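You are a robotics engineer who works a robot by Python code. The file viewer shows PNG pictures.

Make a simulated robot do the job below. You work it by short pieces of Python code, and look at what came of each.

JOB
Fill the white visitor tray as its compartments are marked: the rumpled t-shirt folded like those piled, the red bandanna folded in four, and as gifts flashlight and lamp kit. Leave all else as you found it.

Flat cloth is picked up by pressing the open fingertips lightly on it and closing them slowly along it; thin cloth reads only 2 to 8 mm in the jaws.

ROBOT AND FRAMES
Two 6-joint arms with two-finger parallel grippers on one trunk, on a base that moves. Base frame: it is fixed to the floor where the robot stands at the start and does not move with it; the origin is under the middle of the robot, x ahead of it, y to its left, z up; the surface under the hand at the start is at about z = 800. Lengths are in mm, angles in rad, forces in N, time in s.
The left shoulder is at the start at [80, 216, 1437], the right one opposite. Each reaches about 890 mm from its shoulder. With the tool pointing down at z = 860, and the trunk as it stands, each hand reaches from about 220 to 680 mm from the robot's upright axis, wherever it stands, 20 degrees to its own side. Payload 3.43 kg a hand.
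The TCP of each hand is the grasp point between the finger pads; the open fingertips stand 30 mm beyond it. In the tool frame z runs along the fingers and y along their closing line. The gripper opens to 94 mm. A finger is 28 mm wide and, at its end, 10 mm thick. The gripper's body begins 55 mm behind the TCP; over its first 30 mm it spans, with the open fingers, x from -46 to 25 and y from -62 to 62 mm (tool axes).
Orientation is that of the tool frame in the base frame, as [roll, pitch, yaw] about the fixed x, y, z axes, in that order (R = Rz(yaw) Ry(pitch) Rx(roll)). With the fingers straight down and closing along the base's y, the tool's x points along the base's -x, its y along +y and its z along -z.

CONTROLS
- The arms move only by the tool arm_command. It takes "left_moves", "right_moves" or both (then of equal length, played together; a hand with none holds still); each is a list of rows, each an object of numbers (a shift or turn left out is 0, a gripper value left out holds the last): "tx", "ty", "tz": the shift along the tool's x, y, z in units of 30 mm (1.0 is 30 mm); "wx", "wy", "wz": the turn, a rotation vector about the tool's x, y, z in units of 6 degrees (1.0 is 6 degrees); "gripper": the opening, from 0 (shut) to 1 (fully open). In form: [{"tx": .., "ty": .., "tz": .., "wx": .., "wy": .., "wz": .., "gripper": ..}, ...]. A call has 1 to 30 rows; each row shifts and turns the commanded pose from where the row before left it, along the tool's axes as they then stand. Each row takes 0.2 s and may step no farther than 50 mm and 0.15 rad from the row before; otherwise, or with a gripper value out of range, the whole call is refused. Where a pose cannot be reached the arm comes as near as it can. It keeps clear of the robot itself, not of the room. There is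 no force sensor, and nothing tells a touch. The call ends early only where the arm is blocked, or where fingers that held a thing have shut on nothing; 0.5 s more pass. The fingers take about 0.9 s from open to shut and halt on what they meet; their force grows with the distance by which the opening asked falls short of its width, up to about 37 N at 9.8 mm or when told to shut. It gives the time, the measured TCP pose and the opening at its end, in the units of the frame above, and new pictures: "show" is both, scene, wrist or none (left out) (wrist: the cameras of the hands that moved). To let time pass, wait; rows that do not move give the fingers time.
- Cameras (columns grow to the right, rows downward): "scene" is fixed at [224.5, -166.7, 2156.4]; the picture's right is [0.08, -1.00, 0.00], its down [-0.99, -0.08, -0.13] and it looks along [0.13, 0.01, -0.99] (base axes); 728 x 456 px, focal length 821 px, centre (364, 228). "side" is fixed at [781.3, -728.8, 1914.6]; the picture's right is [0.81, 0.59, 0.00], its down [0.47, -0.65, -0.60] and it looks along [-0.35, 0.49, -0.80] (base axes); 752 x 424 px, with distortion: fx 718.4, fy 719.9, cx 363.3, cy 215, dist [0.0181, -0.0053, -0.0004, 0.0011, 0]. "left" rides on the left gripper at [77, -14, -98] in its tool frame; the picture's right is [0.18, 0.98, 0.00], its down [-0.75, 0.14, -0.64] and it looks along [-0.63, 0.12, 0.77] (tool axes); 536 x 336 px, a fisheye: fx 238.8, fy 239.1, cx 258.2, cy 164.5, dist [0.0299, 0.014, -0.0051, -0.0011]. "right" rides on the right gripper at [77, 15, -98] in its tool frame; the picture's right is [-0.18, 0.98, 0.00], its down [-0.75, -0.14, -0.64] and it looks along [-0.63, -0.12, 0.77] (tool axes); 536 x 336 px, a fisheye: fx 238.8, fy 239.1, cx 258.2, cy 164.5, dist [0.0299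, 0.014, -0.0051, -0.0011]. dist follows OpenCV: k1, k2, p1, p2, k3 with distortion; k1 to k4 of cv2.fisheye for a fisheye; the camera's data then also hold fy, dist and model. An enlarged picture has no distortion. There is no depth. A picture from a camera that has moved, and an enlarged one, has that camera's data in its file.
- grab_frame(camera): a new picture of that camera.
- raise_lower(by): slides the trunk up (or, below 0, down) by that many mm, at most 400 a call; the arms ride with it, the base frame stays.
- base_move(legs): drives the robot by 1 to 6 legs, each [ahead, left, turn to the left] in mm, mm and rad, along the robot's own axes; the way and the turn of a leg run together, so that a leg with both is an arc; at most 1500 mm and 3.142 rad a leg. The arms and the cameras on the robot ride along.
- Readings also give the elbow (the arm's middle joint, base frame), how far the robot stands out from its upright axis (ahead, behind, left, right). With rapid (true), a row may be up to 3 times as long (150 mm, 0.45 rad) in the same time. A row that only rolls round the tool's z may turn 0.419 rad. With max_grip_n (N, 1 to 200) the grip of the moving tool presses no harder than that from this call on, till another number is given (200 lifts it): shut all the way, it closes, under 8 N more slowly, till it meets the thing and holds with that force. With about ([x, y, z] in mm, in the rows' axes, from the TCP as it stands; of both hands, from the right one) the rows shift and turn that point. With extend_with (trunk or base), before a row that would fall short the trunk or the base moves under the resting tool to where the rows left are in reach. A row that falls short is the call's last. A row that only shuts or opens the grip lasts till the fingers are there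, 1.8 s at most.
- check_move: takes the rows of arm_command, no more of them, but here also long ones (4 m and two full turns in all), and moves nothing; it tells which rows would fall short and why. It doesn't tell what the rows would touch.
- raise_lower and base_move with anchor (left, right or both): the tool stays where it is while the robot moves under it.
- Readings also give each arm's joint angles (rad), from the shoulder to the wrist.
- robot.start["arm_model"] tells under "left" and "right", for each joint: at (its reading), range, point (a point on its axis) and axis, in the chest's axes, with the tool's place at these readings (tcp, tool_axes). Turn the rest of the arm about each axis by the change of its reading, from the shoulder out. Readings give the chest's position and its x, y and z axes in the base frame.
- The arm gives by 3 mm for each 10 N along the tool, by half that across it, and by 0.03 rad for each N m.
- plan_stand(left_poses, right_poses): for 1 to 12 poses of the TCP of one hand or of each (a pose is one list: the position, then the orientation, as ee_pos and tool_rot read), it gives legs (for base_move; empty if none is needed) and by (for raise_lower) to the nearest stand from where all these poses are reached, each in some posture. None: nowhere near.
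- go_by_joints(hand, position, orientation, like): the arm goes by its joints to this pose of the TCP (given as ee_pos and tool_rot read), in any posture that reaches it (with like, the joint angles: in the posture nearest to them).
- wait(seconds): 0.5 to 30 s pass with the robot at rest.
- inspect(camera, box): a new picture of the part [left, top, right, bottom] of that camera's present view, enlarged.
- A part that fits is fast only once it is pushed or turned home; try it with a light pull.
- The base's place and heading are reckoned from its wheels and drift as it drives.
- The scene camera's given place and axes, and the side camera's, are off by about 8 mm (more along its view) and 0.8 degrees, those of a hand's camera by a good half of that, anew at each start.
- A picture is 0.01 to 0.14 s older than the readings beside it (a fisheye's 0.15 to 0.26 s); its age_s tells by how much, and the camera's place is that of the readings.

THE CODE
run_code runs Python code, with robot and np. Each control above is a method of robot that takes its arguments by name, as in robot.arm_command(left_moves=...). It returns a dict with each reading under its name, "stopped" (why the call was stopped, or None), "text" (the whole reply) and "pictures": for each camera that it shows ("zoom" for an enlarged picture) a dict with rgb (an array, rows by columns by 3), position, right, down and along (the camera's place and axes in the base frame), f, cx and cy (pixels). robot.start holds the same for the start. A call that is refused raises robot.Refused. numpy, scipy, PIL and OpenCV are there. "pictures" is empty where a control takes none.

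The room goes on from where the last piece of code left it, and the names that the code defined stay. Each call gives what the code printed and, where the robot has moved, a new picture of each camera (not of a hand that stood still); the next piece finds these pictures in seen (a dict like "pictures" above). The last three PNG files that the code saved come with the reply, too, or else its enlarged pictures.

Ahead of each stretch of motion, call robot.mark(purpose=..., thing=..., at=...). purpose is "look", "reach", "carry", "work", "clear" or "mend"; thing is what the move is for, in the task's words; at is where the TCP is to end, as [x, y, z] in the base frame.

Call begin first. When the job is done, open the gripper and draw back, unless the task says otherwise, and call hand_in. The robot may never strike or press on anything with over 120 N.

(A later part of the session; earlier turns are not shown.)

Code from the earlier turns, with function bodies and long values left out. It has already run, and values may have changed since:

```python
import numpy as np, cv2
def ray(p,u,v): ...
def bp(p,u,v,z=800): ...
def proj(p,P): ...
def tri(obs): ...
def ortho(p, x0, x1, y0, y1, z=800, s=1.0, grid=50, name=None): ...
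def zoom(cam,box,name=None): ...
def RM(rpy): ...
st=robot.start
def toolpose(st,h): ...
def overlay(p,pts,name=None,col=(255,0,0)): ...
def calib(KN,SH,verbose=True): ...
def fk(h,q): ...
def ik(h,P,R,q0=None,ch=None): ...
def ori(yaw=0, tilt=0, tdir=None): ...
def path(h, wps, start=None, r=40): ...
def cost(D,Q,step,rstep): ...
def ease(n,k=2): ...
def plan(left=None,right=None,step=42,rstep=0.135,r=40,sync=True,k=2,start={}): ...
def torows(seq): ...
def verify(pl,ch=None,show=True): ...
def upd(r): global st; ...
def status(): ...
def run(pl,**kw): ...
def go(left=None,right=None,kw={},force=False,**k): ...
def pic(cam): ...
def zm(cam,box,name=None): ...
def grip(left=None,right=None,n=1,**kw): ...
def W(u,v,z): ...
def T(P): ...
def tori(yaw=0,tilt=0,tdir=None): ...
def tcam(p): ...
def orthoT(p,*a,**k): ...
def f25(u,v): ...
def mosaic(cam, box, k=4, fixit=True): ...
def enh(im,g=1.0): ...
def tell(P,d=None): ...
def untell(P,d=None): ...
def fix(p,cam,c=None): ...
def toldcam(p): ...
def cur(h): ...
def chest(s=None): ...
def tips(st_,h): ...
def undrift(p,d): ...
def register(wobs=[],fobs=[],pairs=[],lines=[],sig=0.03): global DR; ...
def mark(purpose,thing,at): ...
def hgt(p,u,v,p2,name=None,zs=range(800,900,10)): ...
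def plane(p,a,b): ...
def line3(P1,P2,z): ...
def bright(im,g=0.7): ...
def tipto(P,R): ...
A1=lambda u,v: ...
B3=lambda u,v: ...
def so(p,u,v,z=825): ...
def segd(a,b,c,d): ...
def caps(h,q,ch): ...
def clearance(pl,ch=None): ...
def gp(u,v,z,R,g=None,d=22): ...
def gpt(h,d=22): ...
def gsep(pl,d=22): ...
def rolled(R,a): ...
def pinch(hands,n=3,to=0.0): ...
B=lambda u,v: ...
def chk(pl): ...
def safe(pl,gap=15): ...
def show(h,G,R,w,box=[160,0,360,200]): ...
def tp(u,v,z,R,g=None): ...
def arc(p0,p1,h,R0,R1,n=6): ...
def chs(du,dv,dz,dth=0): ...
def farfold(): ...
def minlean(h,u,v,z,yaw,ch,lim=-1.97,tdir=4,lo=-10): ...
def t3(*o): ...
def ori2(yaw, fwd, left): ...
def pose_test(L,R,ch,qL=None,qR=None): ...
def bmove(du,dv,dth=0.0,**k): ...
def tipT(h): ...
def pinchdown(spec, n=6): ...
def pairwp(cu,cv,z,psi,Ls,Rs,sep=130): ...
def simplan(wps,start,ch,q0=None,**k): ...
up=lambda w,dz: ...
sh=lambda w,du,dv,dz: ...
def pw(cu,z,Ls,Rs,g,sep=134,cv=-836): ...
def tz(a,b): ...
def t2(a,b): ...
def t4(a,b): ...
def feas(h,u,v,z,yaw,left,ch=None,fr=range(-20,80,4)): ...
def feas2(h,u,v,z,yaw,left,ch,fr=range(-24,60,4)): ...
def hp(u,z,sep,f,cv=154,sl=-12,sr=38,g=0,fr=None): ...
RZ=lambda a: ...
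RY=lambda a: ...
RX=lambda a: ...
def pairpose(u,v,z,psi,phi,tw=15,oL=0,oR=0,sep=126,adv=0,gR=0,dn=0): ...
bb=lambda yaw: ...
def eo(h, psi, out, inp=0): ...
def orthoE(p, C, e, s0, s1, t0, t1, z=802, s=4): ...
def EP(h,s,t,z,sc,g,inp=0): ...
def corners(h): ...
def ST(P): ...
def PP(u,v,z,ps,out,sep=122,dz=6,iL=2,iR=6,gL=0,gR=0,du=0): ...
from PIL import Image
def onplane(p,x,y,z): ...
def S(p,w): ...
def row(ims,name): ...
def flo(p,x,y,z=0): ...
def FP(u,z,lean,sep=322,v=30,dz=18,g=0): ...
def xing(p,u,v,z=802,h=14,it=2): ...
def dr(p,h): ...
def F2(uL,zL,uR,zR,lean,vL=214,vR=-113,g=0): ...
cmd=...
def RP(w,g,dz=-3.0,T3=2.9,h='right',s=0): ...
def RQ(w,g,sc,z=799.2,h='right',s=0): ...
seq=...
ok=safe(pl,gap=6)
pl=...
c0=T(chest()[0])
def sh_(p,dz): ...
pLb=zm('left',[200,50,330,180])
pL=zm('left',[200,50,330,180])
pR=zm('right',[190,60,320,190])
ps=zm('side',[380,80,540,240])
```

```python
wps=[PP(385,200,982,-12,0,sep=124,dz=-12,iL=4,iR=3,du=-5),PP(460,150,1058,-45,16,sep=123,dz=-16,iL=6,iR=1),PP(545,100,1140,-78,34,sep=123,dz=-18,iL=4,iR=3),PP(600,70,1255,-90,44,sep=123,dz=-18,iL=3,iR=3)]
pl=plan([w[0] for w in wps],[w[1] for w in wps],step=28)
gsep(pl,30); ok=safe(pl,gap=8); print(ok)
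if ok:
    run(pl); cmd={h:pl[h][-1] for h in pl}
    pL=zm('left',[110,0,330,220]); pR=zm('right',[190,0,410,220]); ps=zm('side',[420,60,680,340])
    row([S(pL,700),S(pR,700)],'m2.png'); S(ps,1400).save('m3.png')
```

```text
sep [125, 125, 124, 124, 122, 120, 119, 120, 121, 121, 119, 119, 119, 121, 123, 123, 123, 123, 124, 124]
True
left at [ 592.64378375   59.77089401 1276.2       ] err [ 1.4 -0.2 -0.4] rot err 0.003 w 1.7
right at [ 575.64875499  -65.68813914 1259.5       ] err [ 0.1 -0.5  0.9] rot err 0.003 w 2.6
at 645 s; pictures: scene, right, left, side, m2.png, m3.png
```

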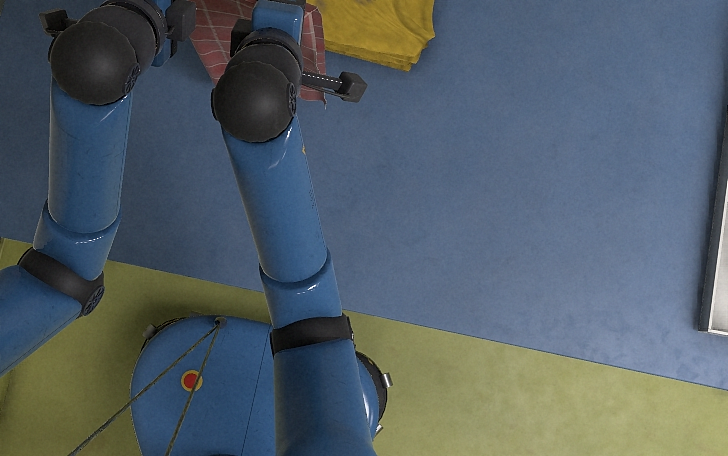

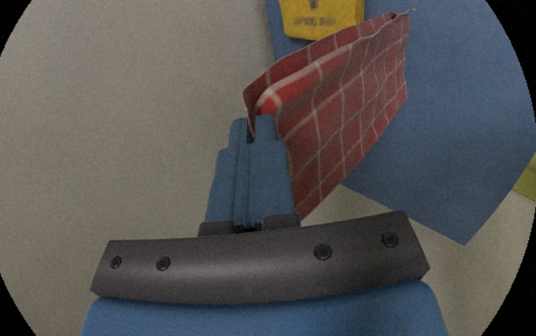

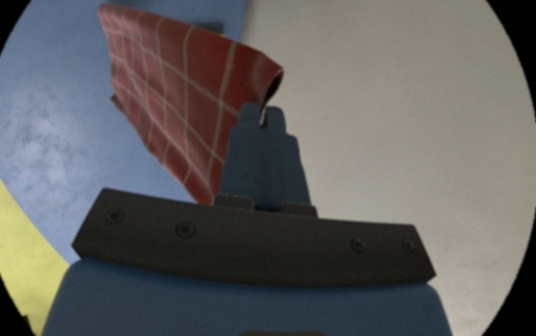

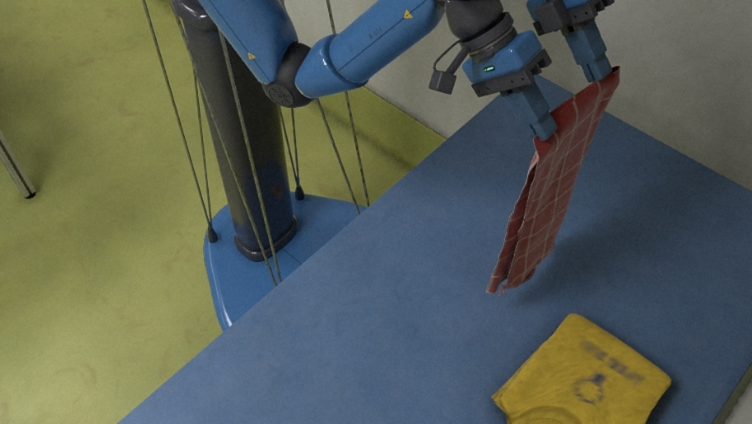

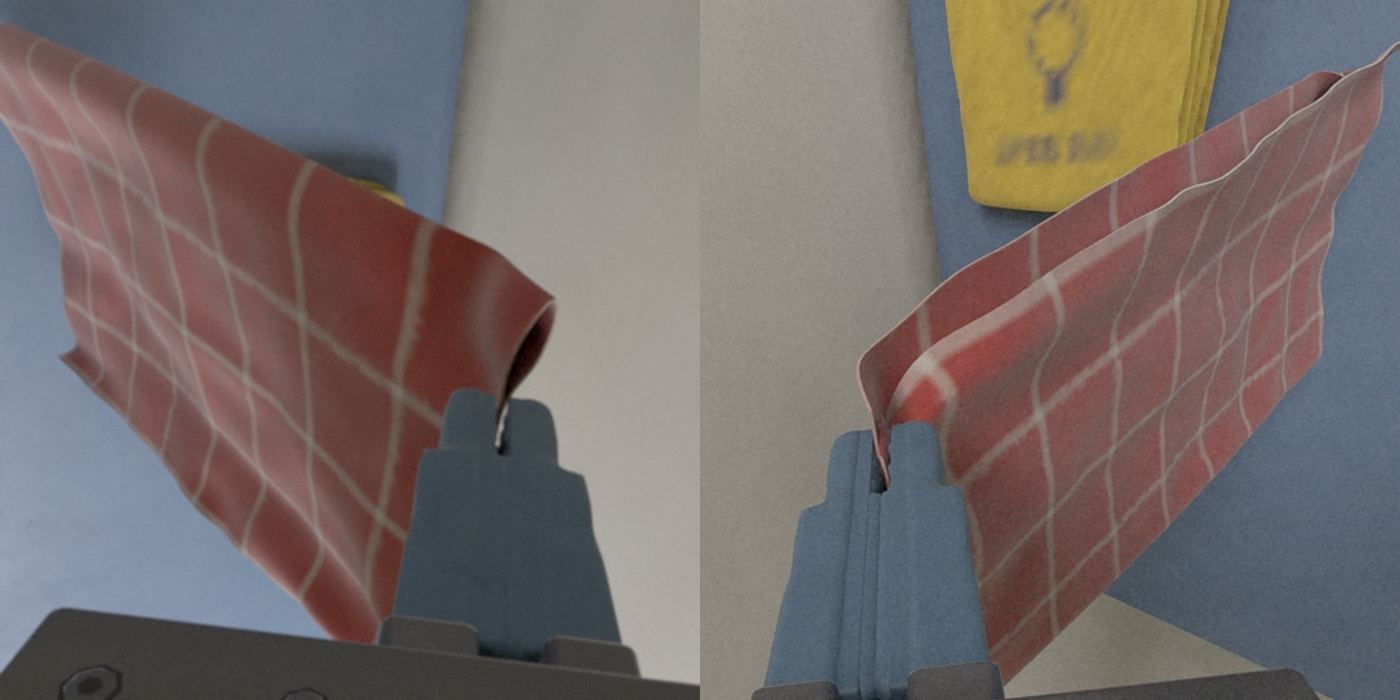

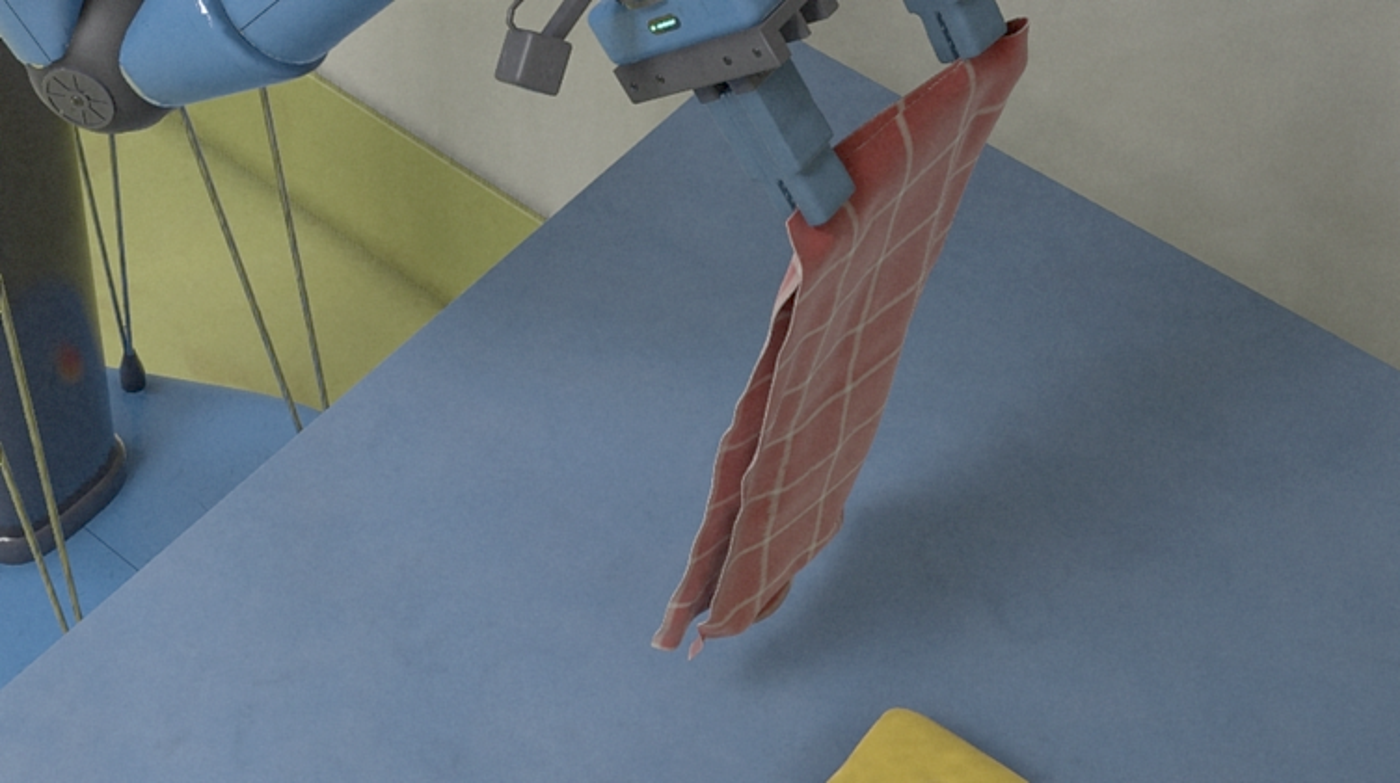

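```python
pL=zm('left',[245,55,300,135]); ps=zm('side',[570,55,630,105]); pc=zm('scene',[130,0,230,60])
row([S(pL,700)],'m2.png'); S(ps,1400).save('m3.png'); print(st['left_gripper_width'])
```

```text
1.7
at 645 s; pictures: m2.png, m3.png
```

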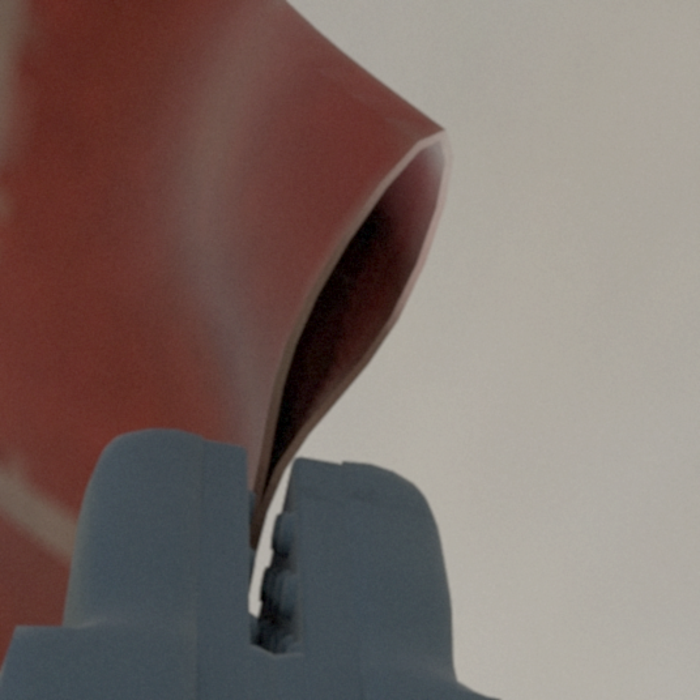

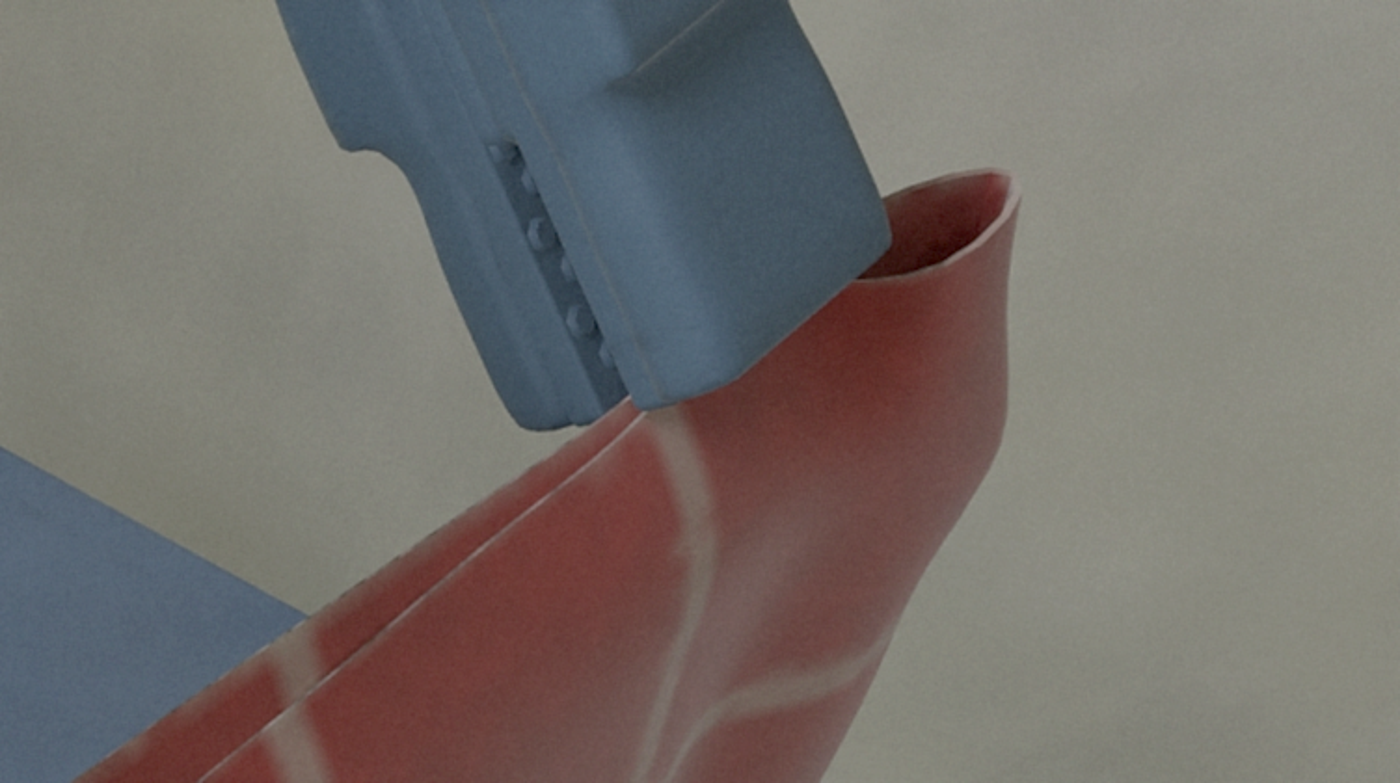

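```python
pa=zm('left',[250,85,285,135]); sa=zm('side',[590,70,615,90])
upd(robot.wait(seconds=4))
pb=zm('left',[250,85,285,135]); sb=zm('side',[590,70,615,90])
row([S(pa,700),S(pb,700)],'m2.png'); row([S(sa,750),S(sb,750)],'m3.png'); print(st['left_gripper_width'],st['right_gripper_width'])
```

```text
1.7 2.6
at 649 s; pictures: scene, side, m2.png, m3.png
```

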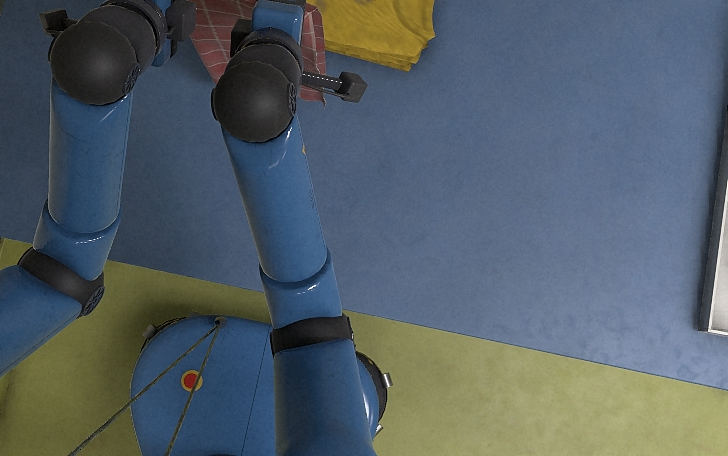

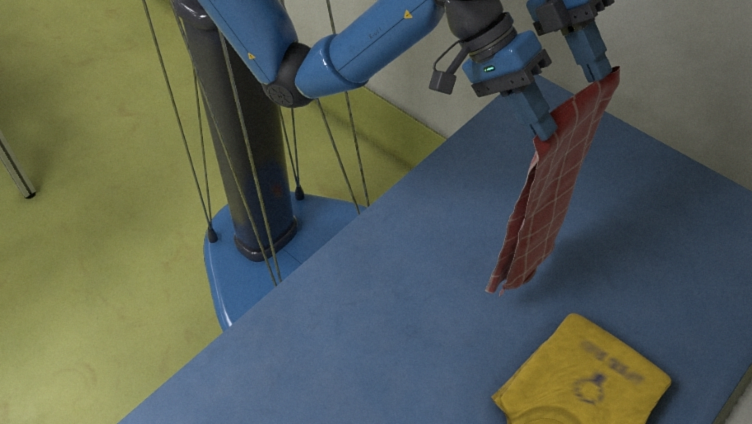

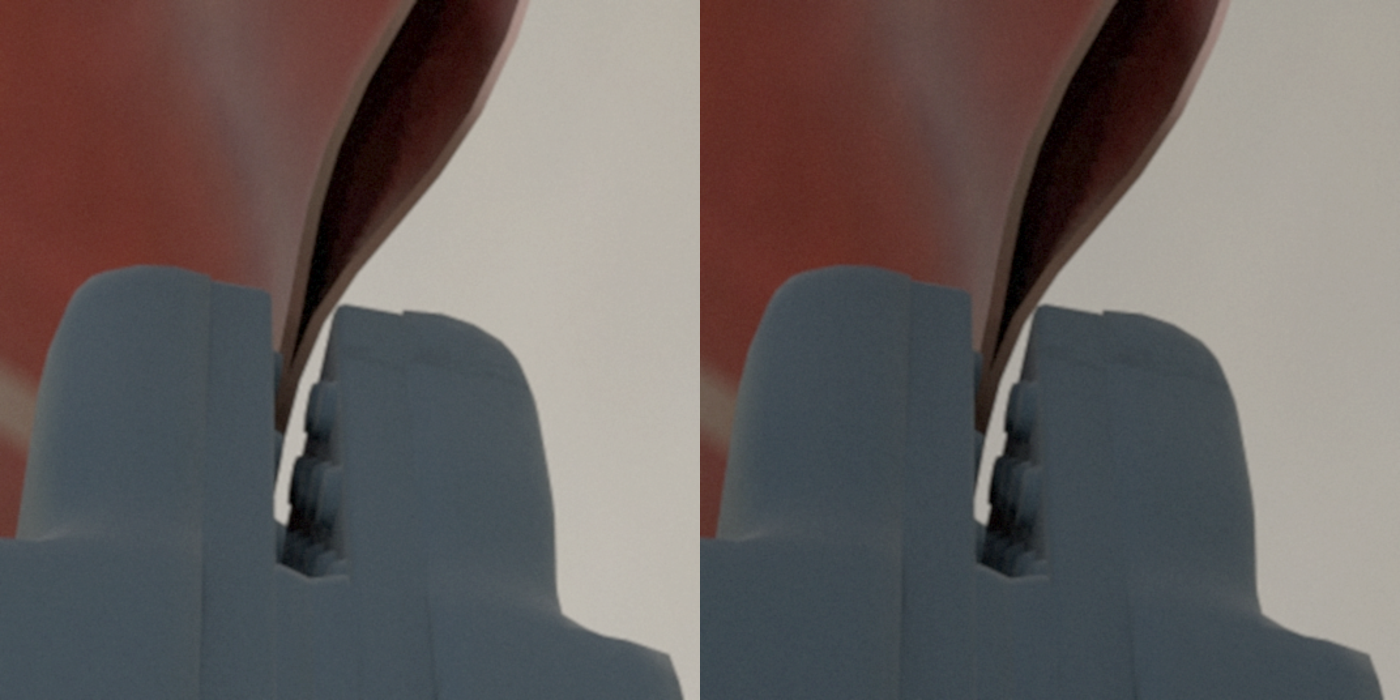

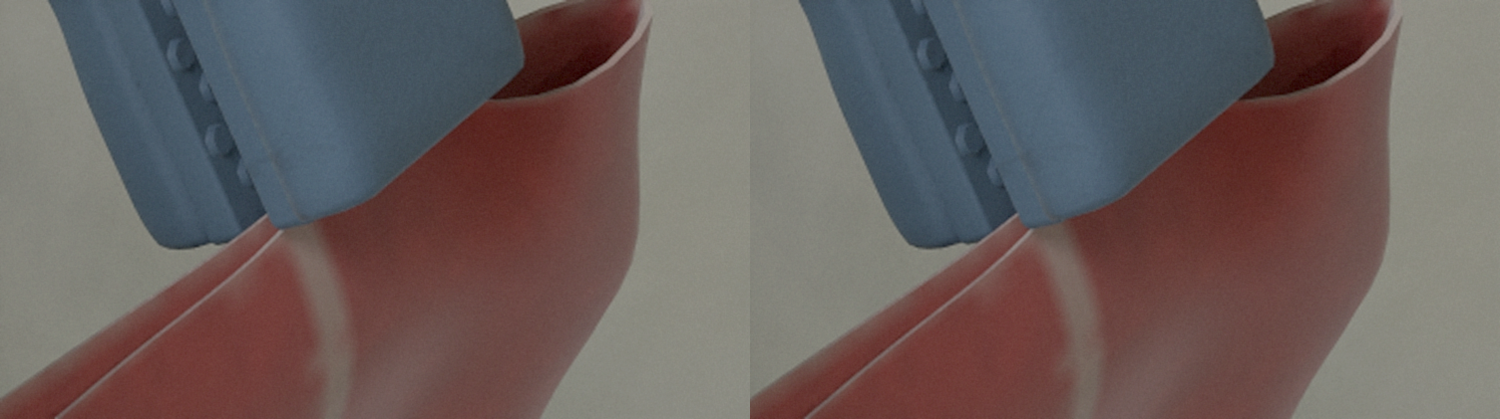

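```python
c0=T(chest()[0])
mark('carry','red bandanna',W(690,-818,1255))
bmove(70-c0[0],-765-c0[1]); status(); print(tipT('left'),tipT('right'))
pL=pic('left'); pR=pic('right'); pc=pic('scene')
row([Image.fromarray(bright(np.asarray(orthoT(p,300,1030,-1150,-600,z=840,s=1.3)))) for p in (pL,pR)],'m1.png')
```

```text
stopped None chest [  68.9 -723.5 1500.9] t 653.8
left [ 579.04120751 -711.00073879 1276.2       ] z [ 0.68 -0.12 -0.72] y [ 0.72 -0.07  0.69] w 1.7 q [-0.325, 0.419, 0.0, 2.11, -0.182, -1.775, -1.368]
right [ 564.54639409 -836.55423489 1259.8       ] z [ 0.7  -0.02 -0.72] y [-0.71  0.07 -0.7 ] w 2.6 q [-0.401, 0.405, 0.0, 2.061, -0.225, -1.716, -1.318]
t 653.8 base [26.5, -729.1, -0.031] chest [22.4, -731.5, 1500.9]
[ 683.8 -634.4 1254.6] [ 685.1 -757.7 1238.3]
at 654 s; pictures: scene, right, left, side, m1.png
```

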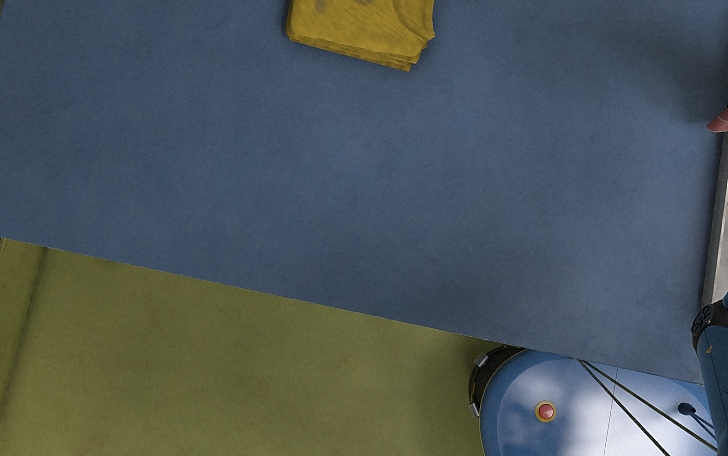

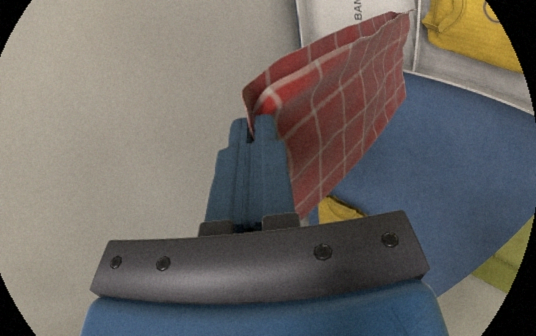

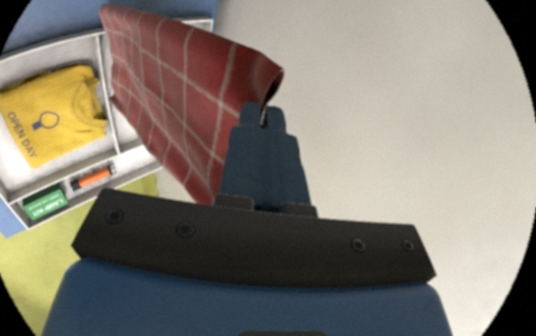

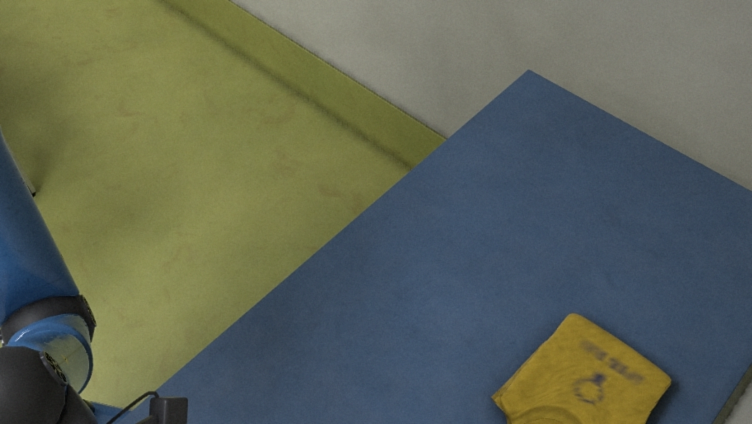

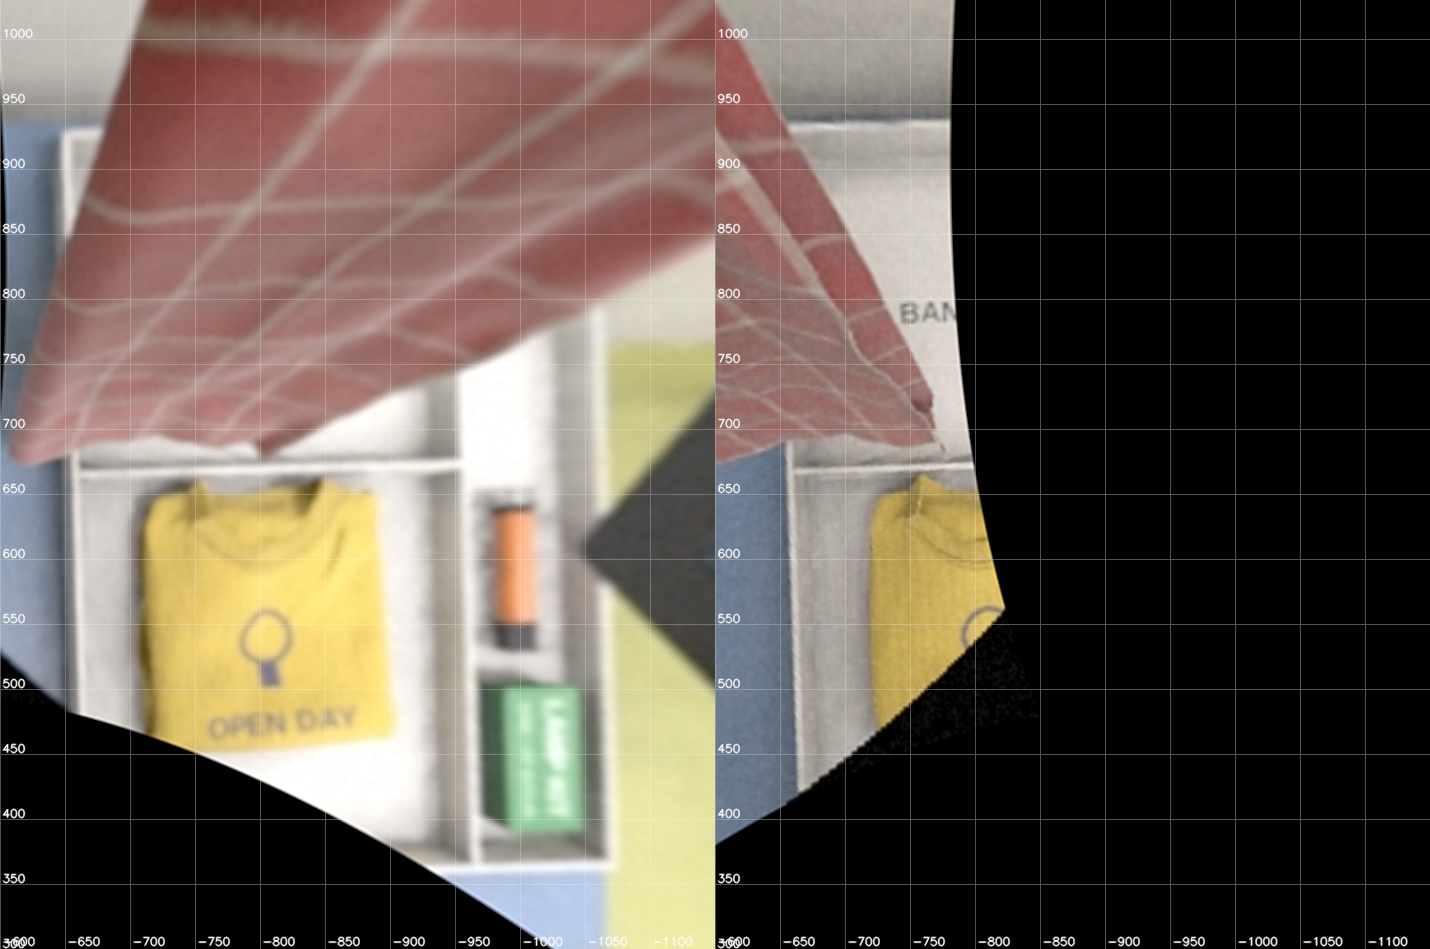

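```python
def Q2(u,z,lean,v=-793,dz=-18,du=0,leanR=None,g=0,sep=121,iL=5,iR=2,ps=-89):
    L=PP(u,v,z,ps,lean,sep=sep,dz=dz,iL=iL,iR=iR,du=du,gL=g,gR=g)[0]
    R_=PP(u,v,z,ps,lean if leanR is None else leanR,sep=sep,dz=dz,iL=iL,iR=iR,du=du,gL=g,gR=g)[1]
    return L,R_
def sim2(wps,s0,ch,q0=None,**k):
    pl,q=simplan(wps,s0,ch,q0=q0,**k)
    qq={h:np.array(st[h+'_joint angles']) if q0 is None else q0[h] for h in pl}
    for h in pl:
        E=[]
        for x in pl[h]:
            qq[h],e=ik(h,x[0],x[1],qq[h],ch); E.append(T(caps(h,qq[h],ch)[0][1]))
        E=np.array(E); print(h,'lowest elbow',E[E[:,2].argmin()].round())
    return pl,q
c0=T(chest()[0]); print(c0,np.degrees(np.arctan2(*(T(chest()[1][:,0]))[[1,0]])))
now=(cur('left')+(0,),cur('right')+(0,))
print('reach out'); pl,q=sim2([Q2(800,1250,50,v=-775),Q2(945,1240,55),Q2(952,1197,56)],now,chs(0,0,0))
for cz in(1501,1440):
    print('drag',cz); pl,q1=sim2([Q2(880,1162,52),Q2(815,1135,48),Q2(760,1105,44)],Q2(952,1197,56),chs(0,0,cz-c0[2]),q0=q)
for cz in(1300,1240,1200):
    print('fold',cz); pl,q2=sim2([Q2(700,1040,42),Q2(705,995,38),Q2(770,940,34,du=-6,dz=-12,leanR=30),Q2(850,865,33,du=-15,dz=-5,leanR=22),Q2(888,820,33,du=-19,dz=0,leanR=18)],Q2(760,1105,44),chs(0,0,cz-c0[2]),q0=q1)
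```

```text
[  68.91684771 -723.54175637 1500.9       ] 0.9478209260394308
reach out
gap [42, 42, 42, 42, 43, 43, 43, 43, 43, 43, 43] 
err [0, 0, 0, 0, 0, 0, 0, 0, 0, 0, 0]
left [-0.39  0.42  0.    0.64 -0.31 -1.77 -1.37] [-0.33  1.01  0.    2.11 -0.18 -0.71 -1.14]
right [-0.4   0.4   0.    0.94 -0.22 -1.71 -1.47] [-0.1   0.83  0.    2.06 -0.06 -0.8  -1.32]
left lowest elbow [ 318. -561. 1185.]
right lowest elbow [ 314. -866. 1182.]
drag 1501
gap [43, 43, 43, 43, 43, 43, 43, 42] 
err [0, 0, 0, 0, 0, 0, 0, 0]
left [-0.45  0.44  0.    0.64 -0.31 -1.22 -1.18] [-0.35  1.01  0.    1.51 -0.24 -0.71 -1.13]
right [-0.15  0.31  0.    0.94 -0.07 -1.2  -1.47] [-0.1   0.83  0.    1.66 -0.07 -0.8  -1.44]
left lowest elbow [ 316. -585. 1190.]
right lowest elbow [ 295. -914. 1167.]
drag 1440
gap [43, 43, 43, 43, 43, 43, 43, 42] 
err [0, 0, 0, 0, 0, 0, 0, 0]
left [-0.45  0.5   0.    0.79 -0.26 -1.38 -1.23] [-0.35  1.03  0.    1.62 -0.23 -0.87 -1.2 ]
right [-0.15  0.37  0.    1.06 -0.07 -1.38 -1.48] [-0.1   0.87  0.    1.77 -0.06 -0.95 -1.45]
left lowest elbow [ 332. -593. 1140.]
right lowest elbow [ 315. -911. 1115.]
fold 1300
gap [42, 42, 42, 42, 42, 42, 42, 42, 42, 42, 42, 48, 53] 
err [0, 0, 0, 0, 0, 0, 0, 0, 0, 0, 0, 11, 20]
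left [-0.49  0.49  0.    0.22 -0.24 -1.71 -1.27] [-0.34  1.06  0.    1.88 -0.13 -0.65 -1.16]
right [-0.16  0.36  0.    0.22 -0.08 -1.74 -1.48] [-0.1   1.1   0.    2.04  0.   -0.95 -1.45]
left lowest elbow [ 327. -599.  998.]
right lowest elbow [ 311. -909.  973.]
fold 1240
gap [42, 42, 42, 42, 42, 42, 42, 42, 42, 42, 42, 43, 44] 
err [0, 0, 0, 0, 0, 0, 0, 0, 0, 0, 0, 0, 1]
left [-0.49  0.6   0.    0.22 -0.25 -1.84 -1.3 ] [-0.34  1.14  0.    1.9  -0.12 -0.78 -1.18]
right [-0.16  0.47  0.    0.46 -0.08 -1.89 -1.49] [-0.1   1.06  0.    2.08  0.   -1.21 -1.46]
left lowest elbow [ 355. -613.  962.]
right lowest elbow [ 347. -902.  934.]
fold 1200
gap [42, 42, 42, 42, 42, 42, 42, 42, 42, 42, 42, 43, 43] 
err [0, 0, 0, 0, 0, 0, 0, 0, 0, 0, 0, 0, 0]
left [-0.49  0.68  0.    0.56 -0.26 -1.93 -1.32] [-0.34  1.03  0.    1.9  -0.11 -1.02 -1.22]
right [-0.16  0.56  0.    0.65 -0.08 -1.98 -1.49] [-0.1   1.03  0.    2.09  0.   -1.36 -1.47]
left lowest elbow [ 377. -616.  942.]
right lowest elbow [ 373. -897.  913.]
at 654 s; pictures: none, as the robot has not moved
```

```python
mark('carry','red bandanna',W(922,-853,1240))
wps=[Q2(800,1254,50,v=-768),Q2(945,1240,55)]
pl=plan([w[0] for w in wps],[w[1] for w in wps],step=30)
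gsep(pl,30); ok=safe(pl,gap=8); print(ok)
if ok:
    run(pl); cmd={h:pl[h][-1] for h in pl}
    pL=zm('left',[20,0,220,200]); pR=zm('right',[320,0,520,200])
    row([S(pL,740),S(pR,740)],'m2.png')
    row([Image.fromarray(bright(np.asarray(orthoT(p,640,1000,-990,-620,z=840,s=2)))) for p in (pL,pR)],'m1.png')
```

```text
sep [124, 124, 123, 123, 123, 122, 122, 122, 122, 122, 122, 122, 122]
True
left at [ 821.90133761 -836.84241394 1257.1       ] err [ 0.5  2.2 -0. ] rot err 0.005 w 1.7
right at [ 808.19760713 -961.25389963 1239.3       ] err [0.3 1.8 0.1] rot err 0.006 w 2.6
at 658 s; pictures: scene, right, left, side, m2.png, m1.png
```

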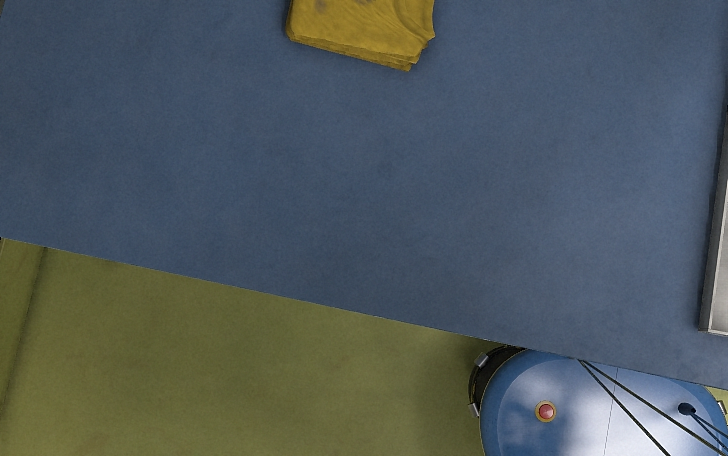

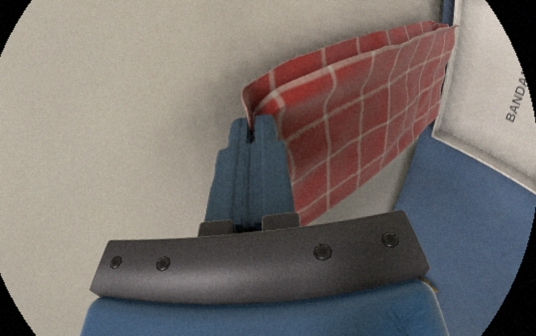

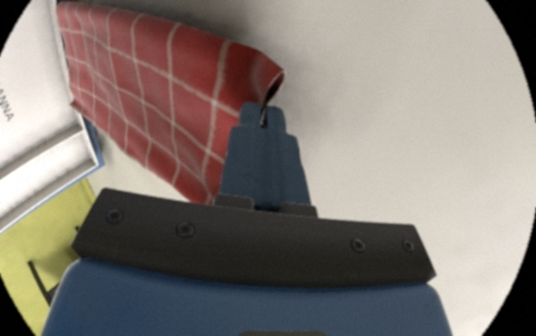

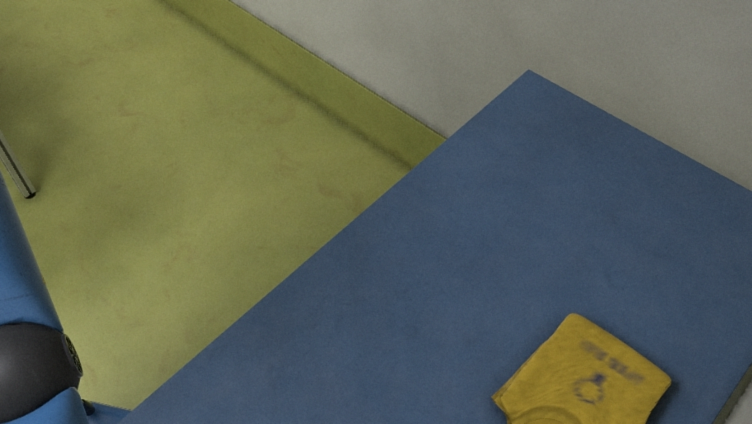

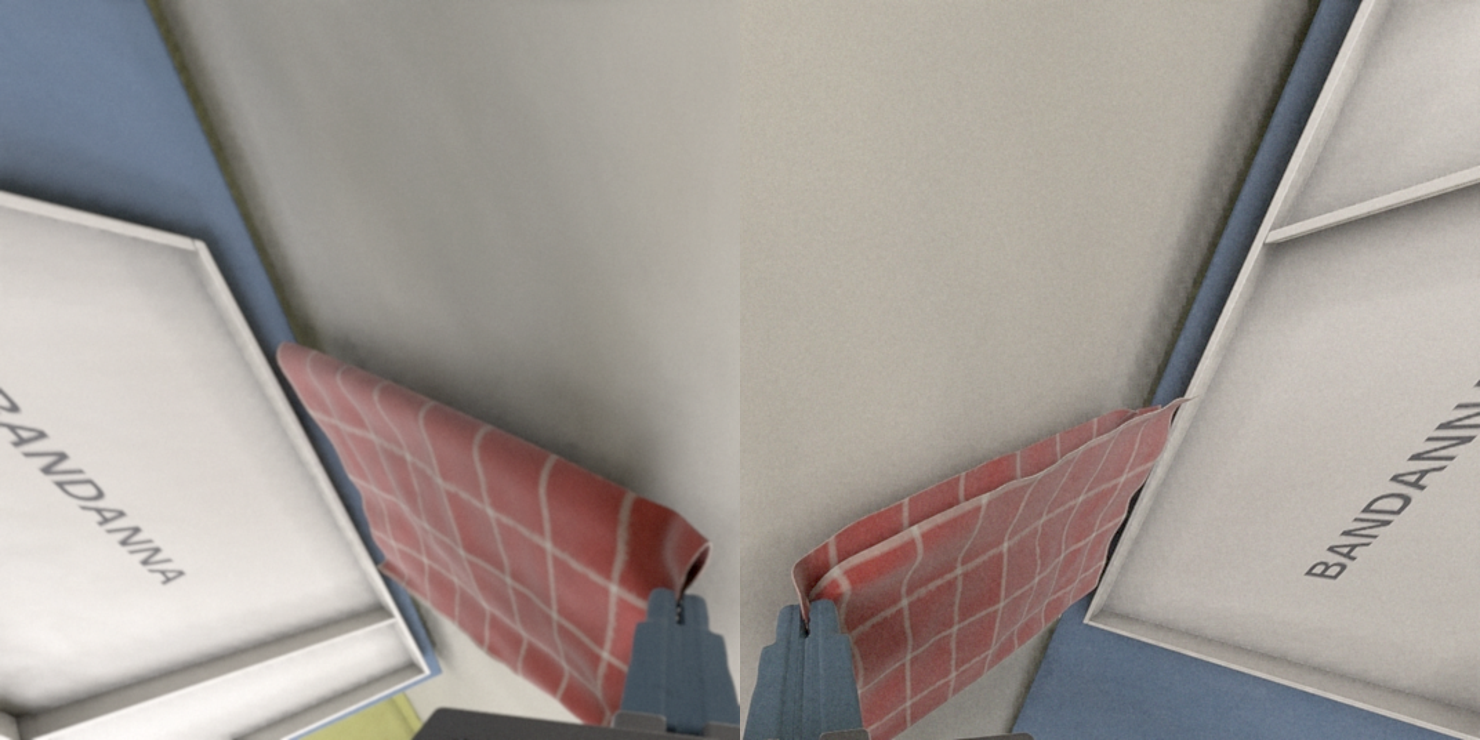

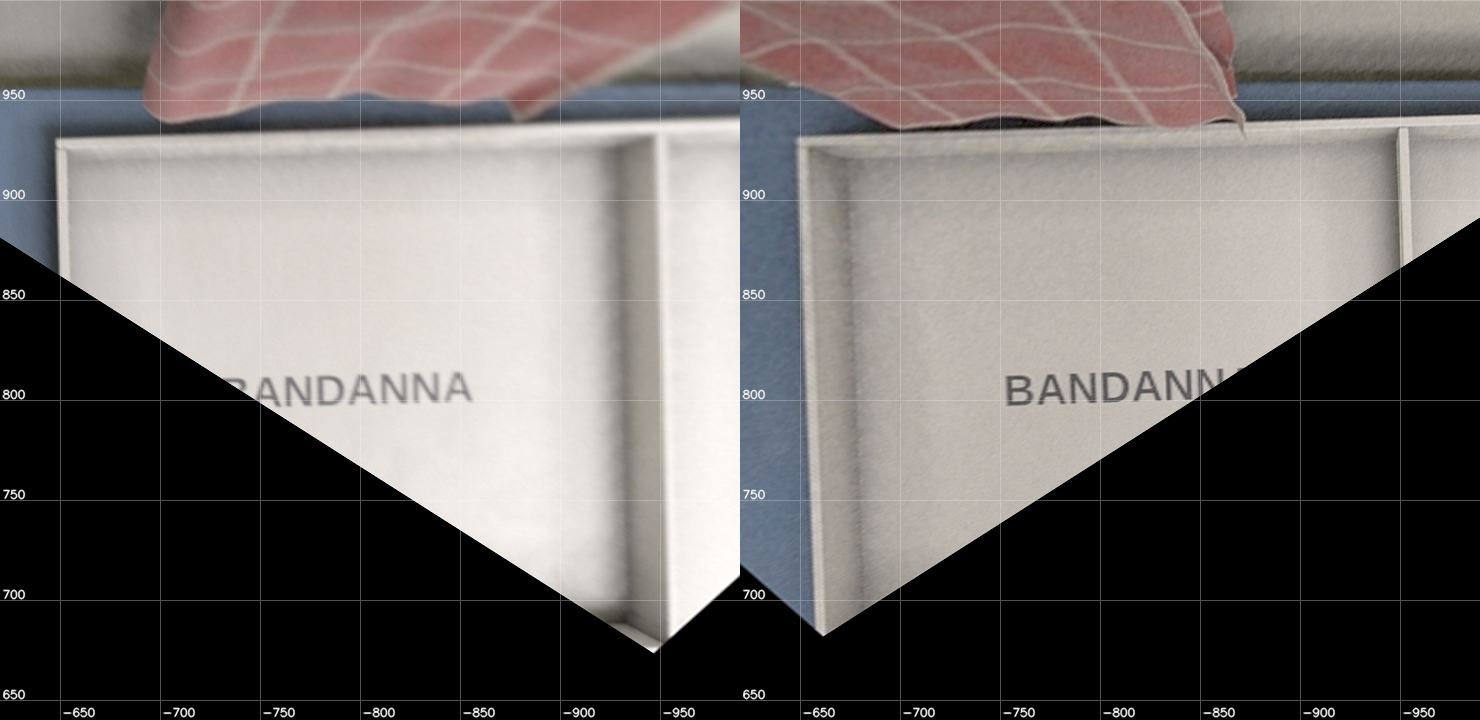

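```python
def Q3(*a,**k): return Q2(*a,**{'ps':-88.3,**k})
w1=[Q3(955,1225,56),Q3(955,1193,57)]
p1=plan([w[0] for w in w1],[w[1] for w in w1],step=16,r=10)
w2=[Q3(888,1162,53),Q3(825,1135,49),Q3(772,1106,45)]
p2=plan([w[0] for w in w2],[w[1] for w in w2],step=22,start={h:p1[h][-1][:2] for h in p1})
pl={h:p1[h]+p2[h][1:] for h in p1}
gsep(pl,30); ok=safe(pl,gap=8); print(ok)
if ok:
    mark('carry','red bandanna',W(752,-853,1110))
    run(pl); cmd={h:pl[h][-1] for h in pl}
    pL=zm('left',[90,0,290,200]); pR=zm('right',[230,0,430,200])
    row([S(pL,740),S(pR,740)],'m2.png')
    pL0=pic('left'); pR0=pic('right')
    row([Image.fromarray(bright(np.asarray(orthoT(p,640,1000,-990,-620,z=807,s=2)))) for p in (pL0,pR0)],'m1.png')
```

```text
sep [122, 122, 122, 122, 122, 122, 122, 122, 122, 122, 122, 122, 122, 122, 122, 122, 122, 122]
True
left at [ 652.02884964 -818.29334849 1126.1       ] err [-0.2 -0.2 -1. ] rot err 0.006 w 1.7
right at [ 641.10239477 -941.81785045 1108.6       ] err [ 0.8  0.4 -0.6] rot err 0.011 w 2.6
at 664 s; pictures: scene, right, left, side, m2.png, m1.png
```

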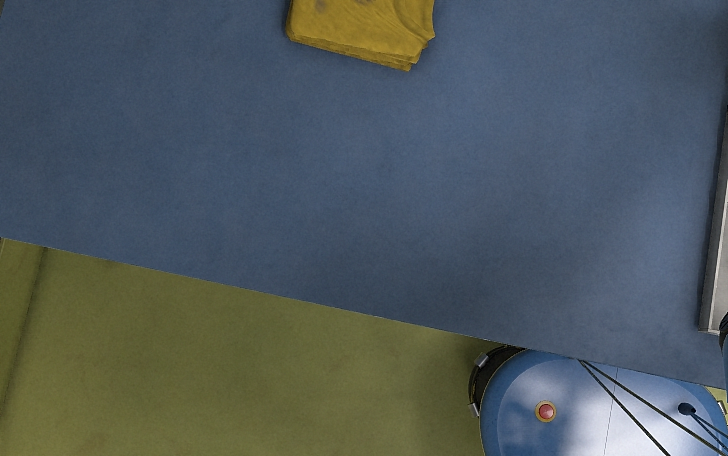

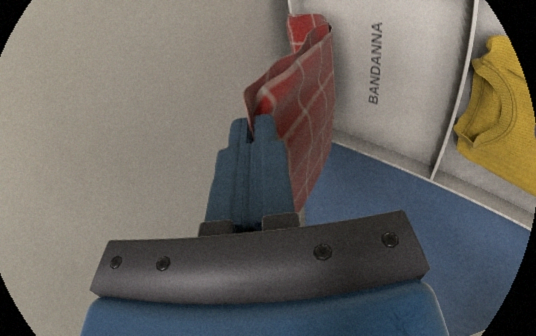

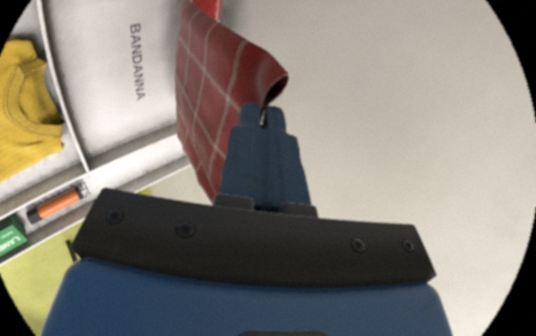

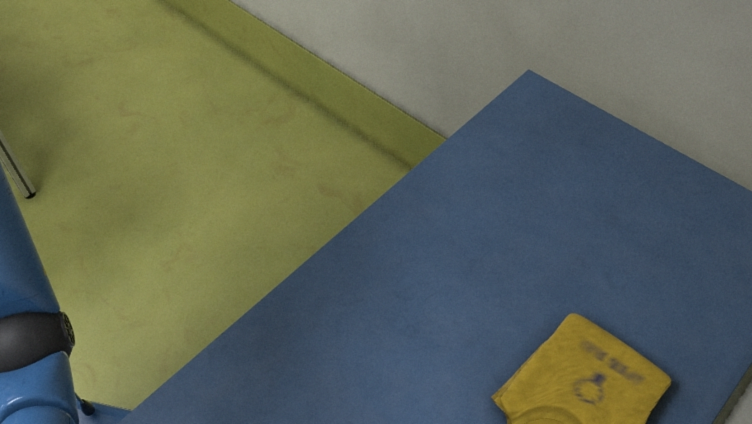

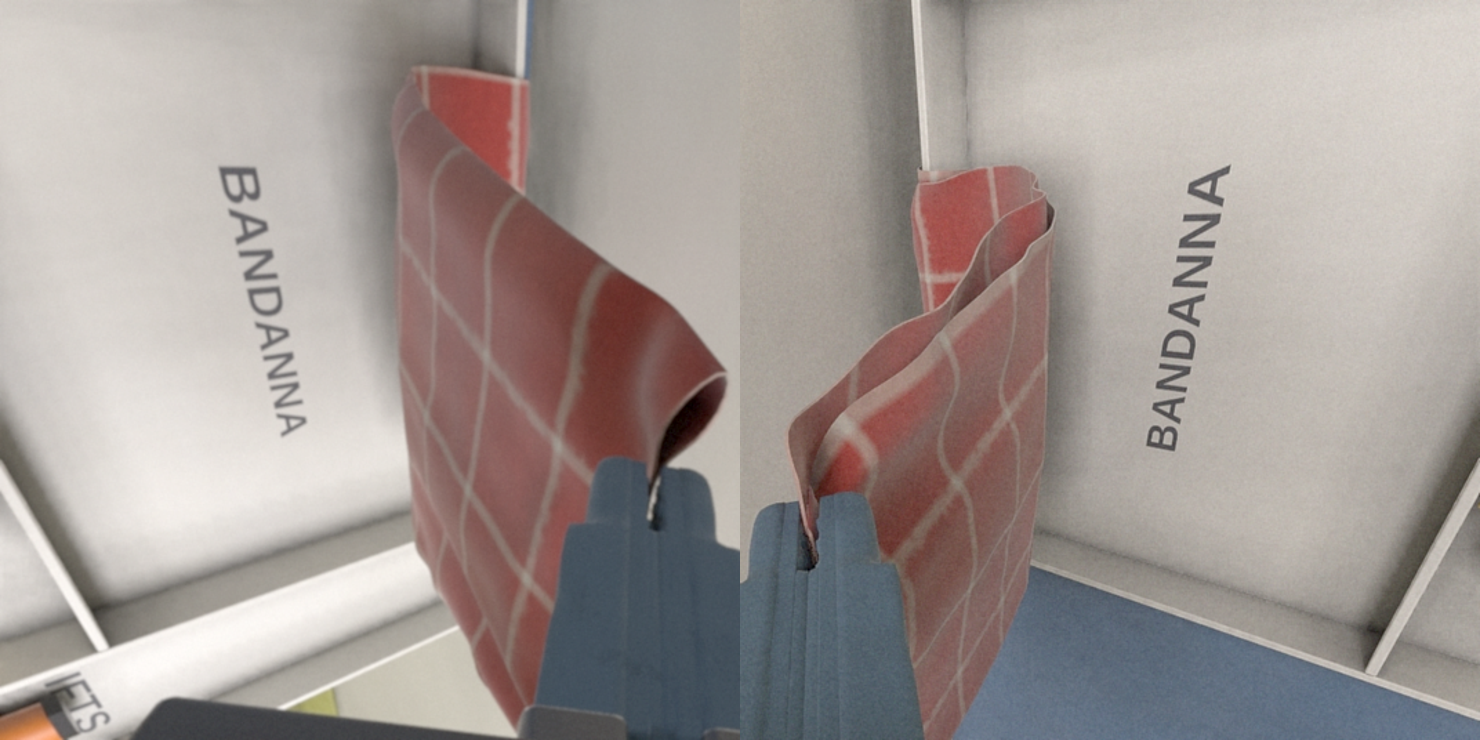

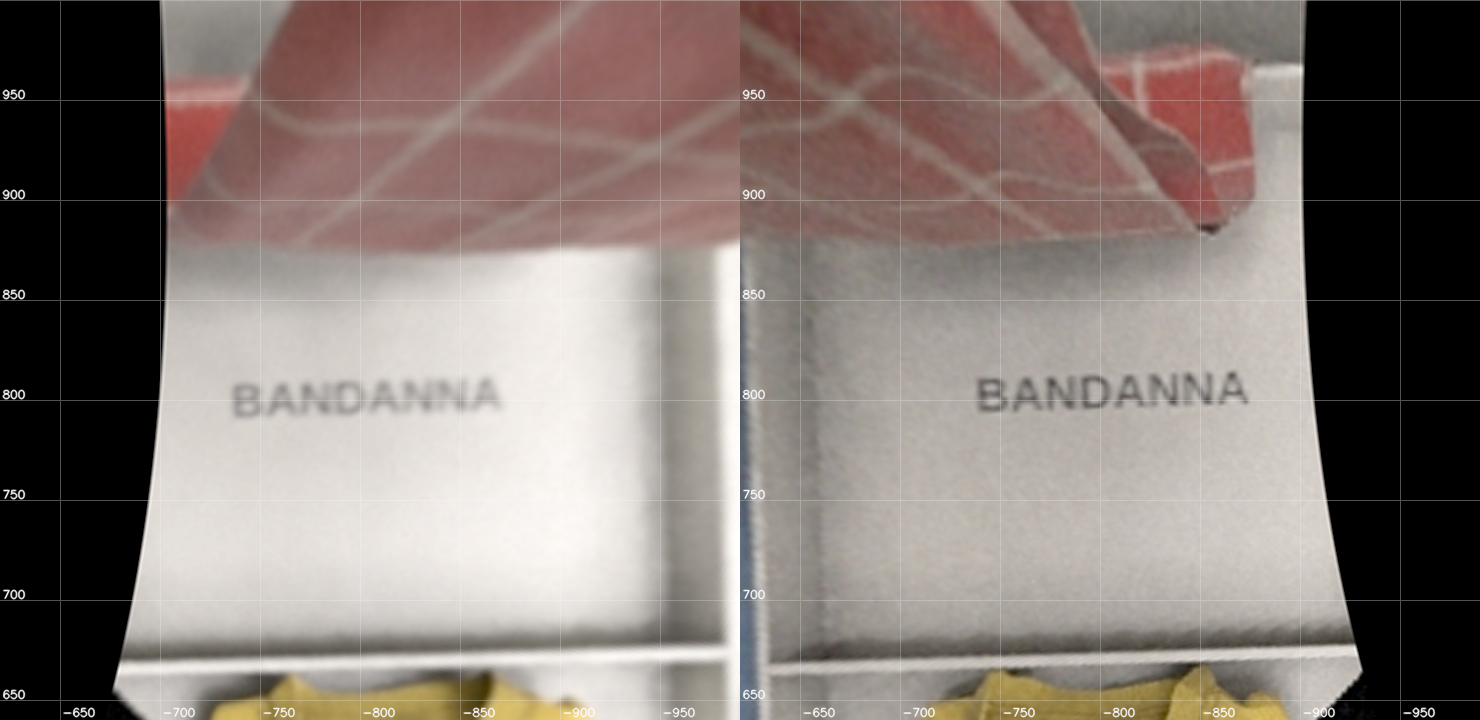

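```python
w2=[Q3(715,1064,42),Q3(660,1025,38)]
pl=plan([w[0] for w in w2],[w[1] for w in w2],step=20)
gsep(pl,30); ok=safe(pl,gap=8); print(ok)
def look(z=807,box=(640,1000,-990,-620)):
    global pL,pR,pL0,pR0
    pL=zm('left',[90,0,400,230]); pR=zm('right',[130,0,440,230])
    row([S(pL,740),S(pR,740)],'m2.png')
    pL0=pic('left'); pR0=pic('right')
    row([Image.fromarray(bright(np.asarray(orthoT(p,*box,z=z,s=2)))) for p in (pL0,pR0)],'m1.png')
if ok:
    mark('carry','red bandanna',W(642,-853,1030))
    run(pl); cmd={h:pl[h][-1] for h in pl}; look()
```

```text
sep [121, 121, 121, 122, 122, 122, 122, 122, 122, 122]
True
left at [ 544.78997744 -804.32251137 1049.7       ] err [0.9 0.1 1.1] rot err 0.005 w 1.7
right at [ 531.43970588 -928.05941068 1031.2       ] err [-0.5  0.4  0.6] rot err 0.004 w 2.6
at 668 s; pictures: scene, right, left, side, m2.png, m1.png
```

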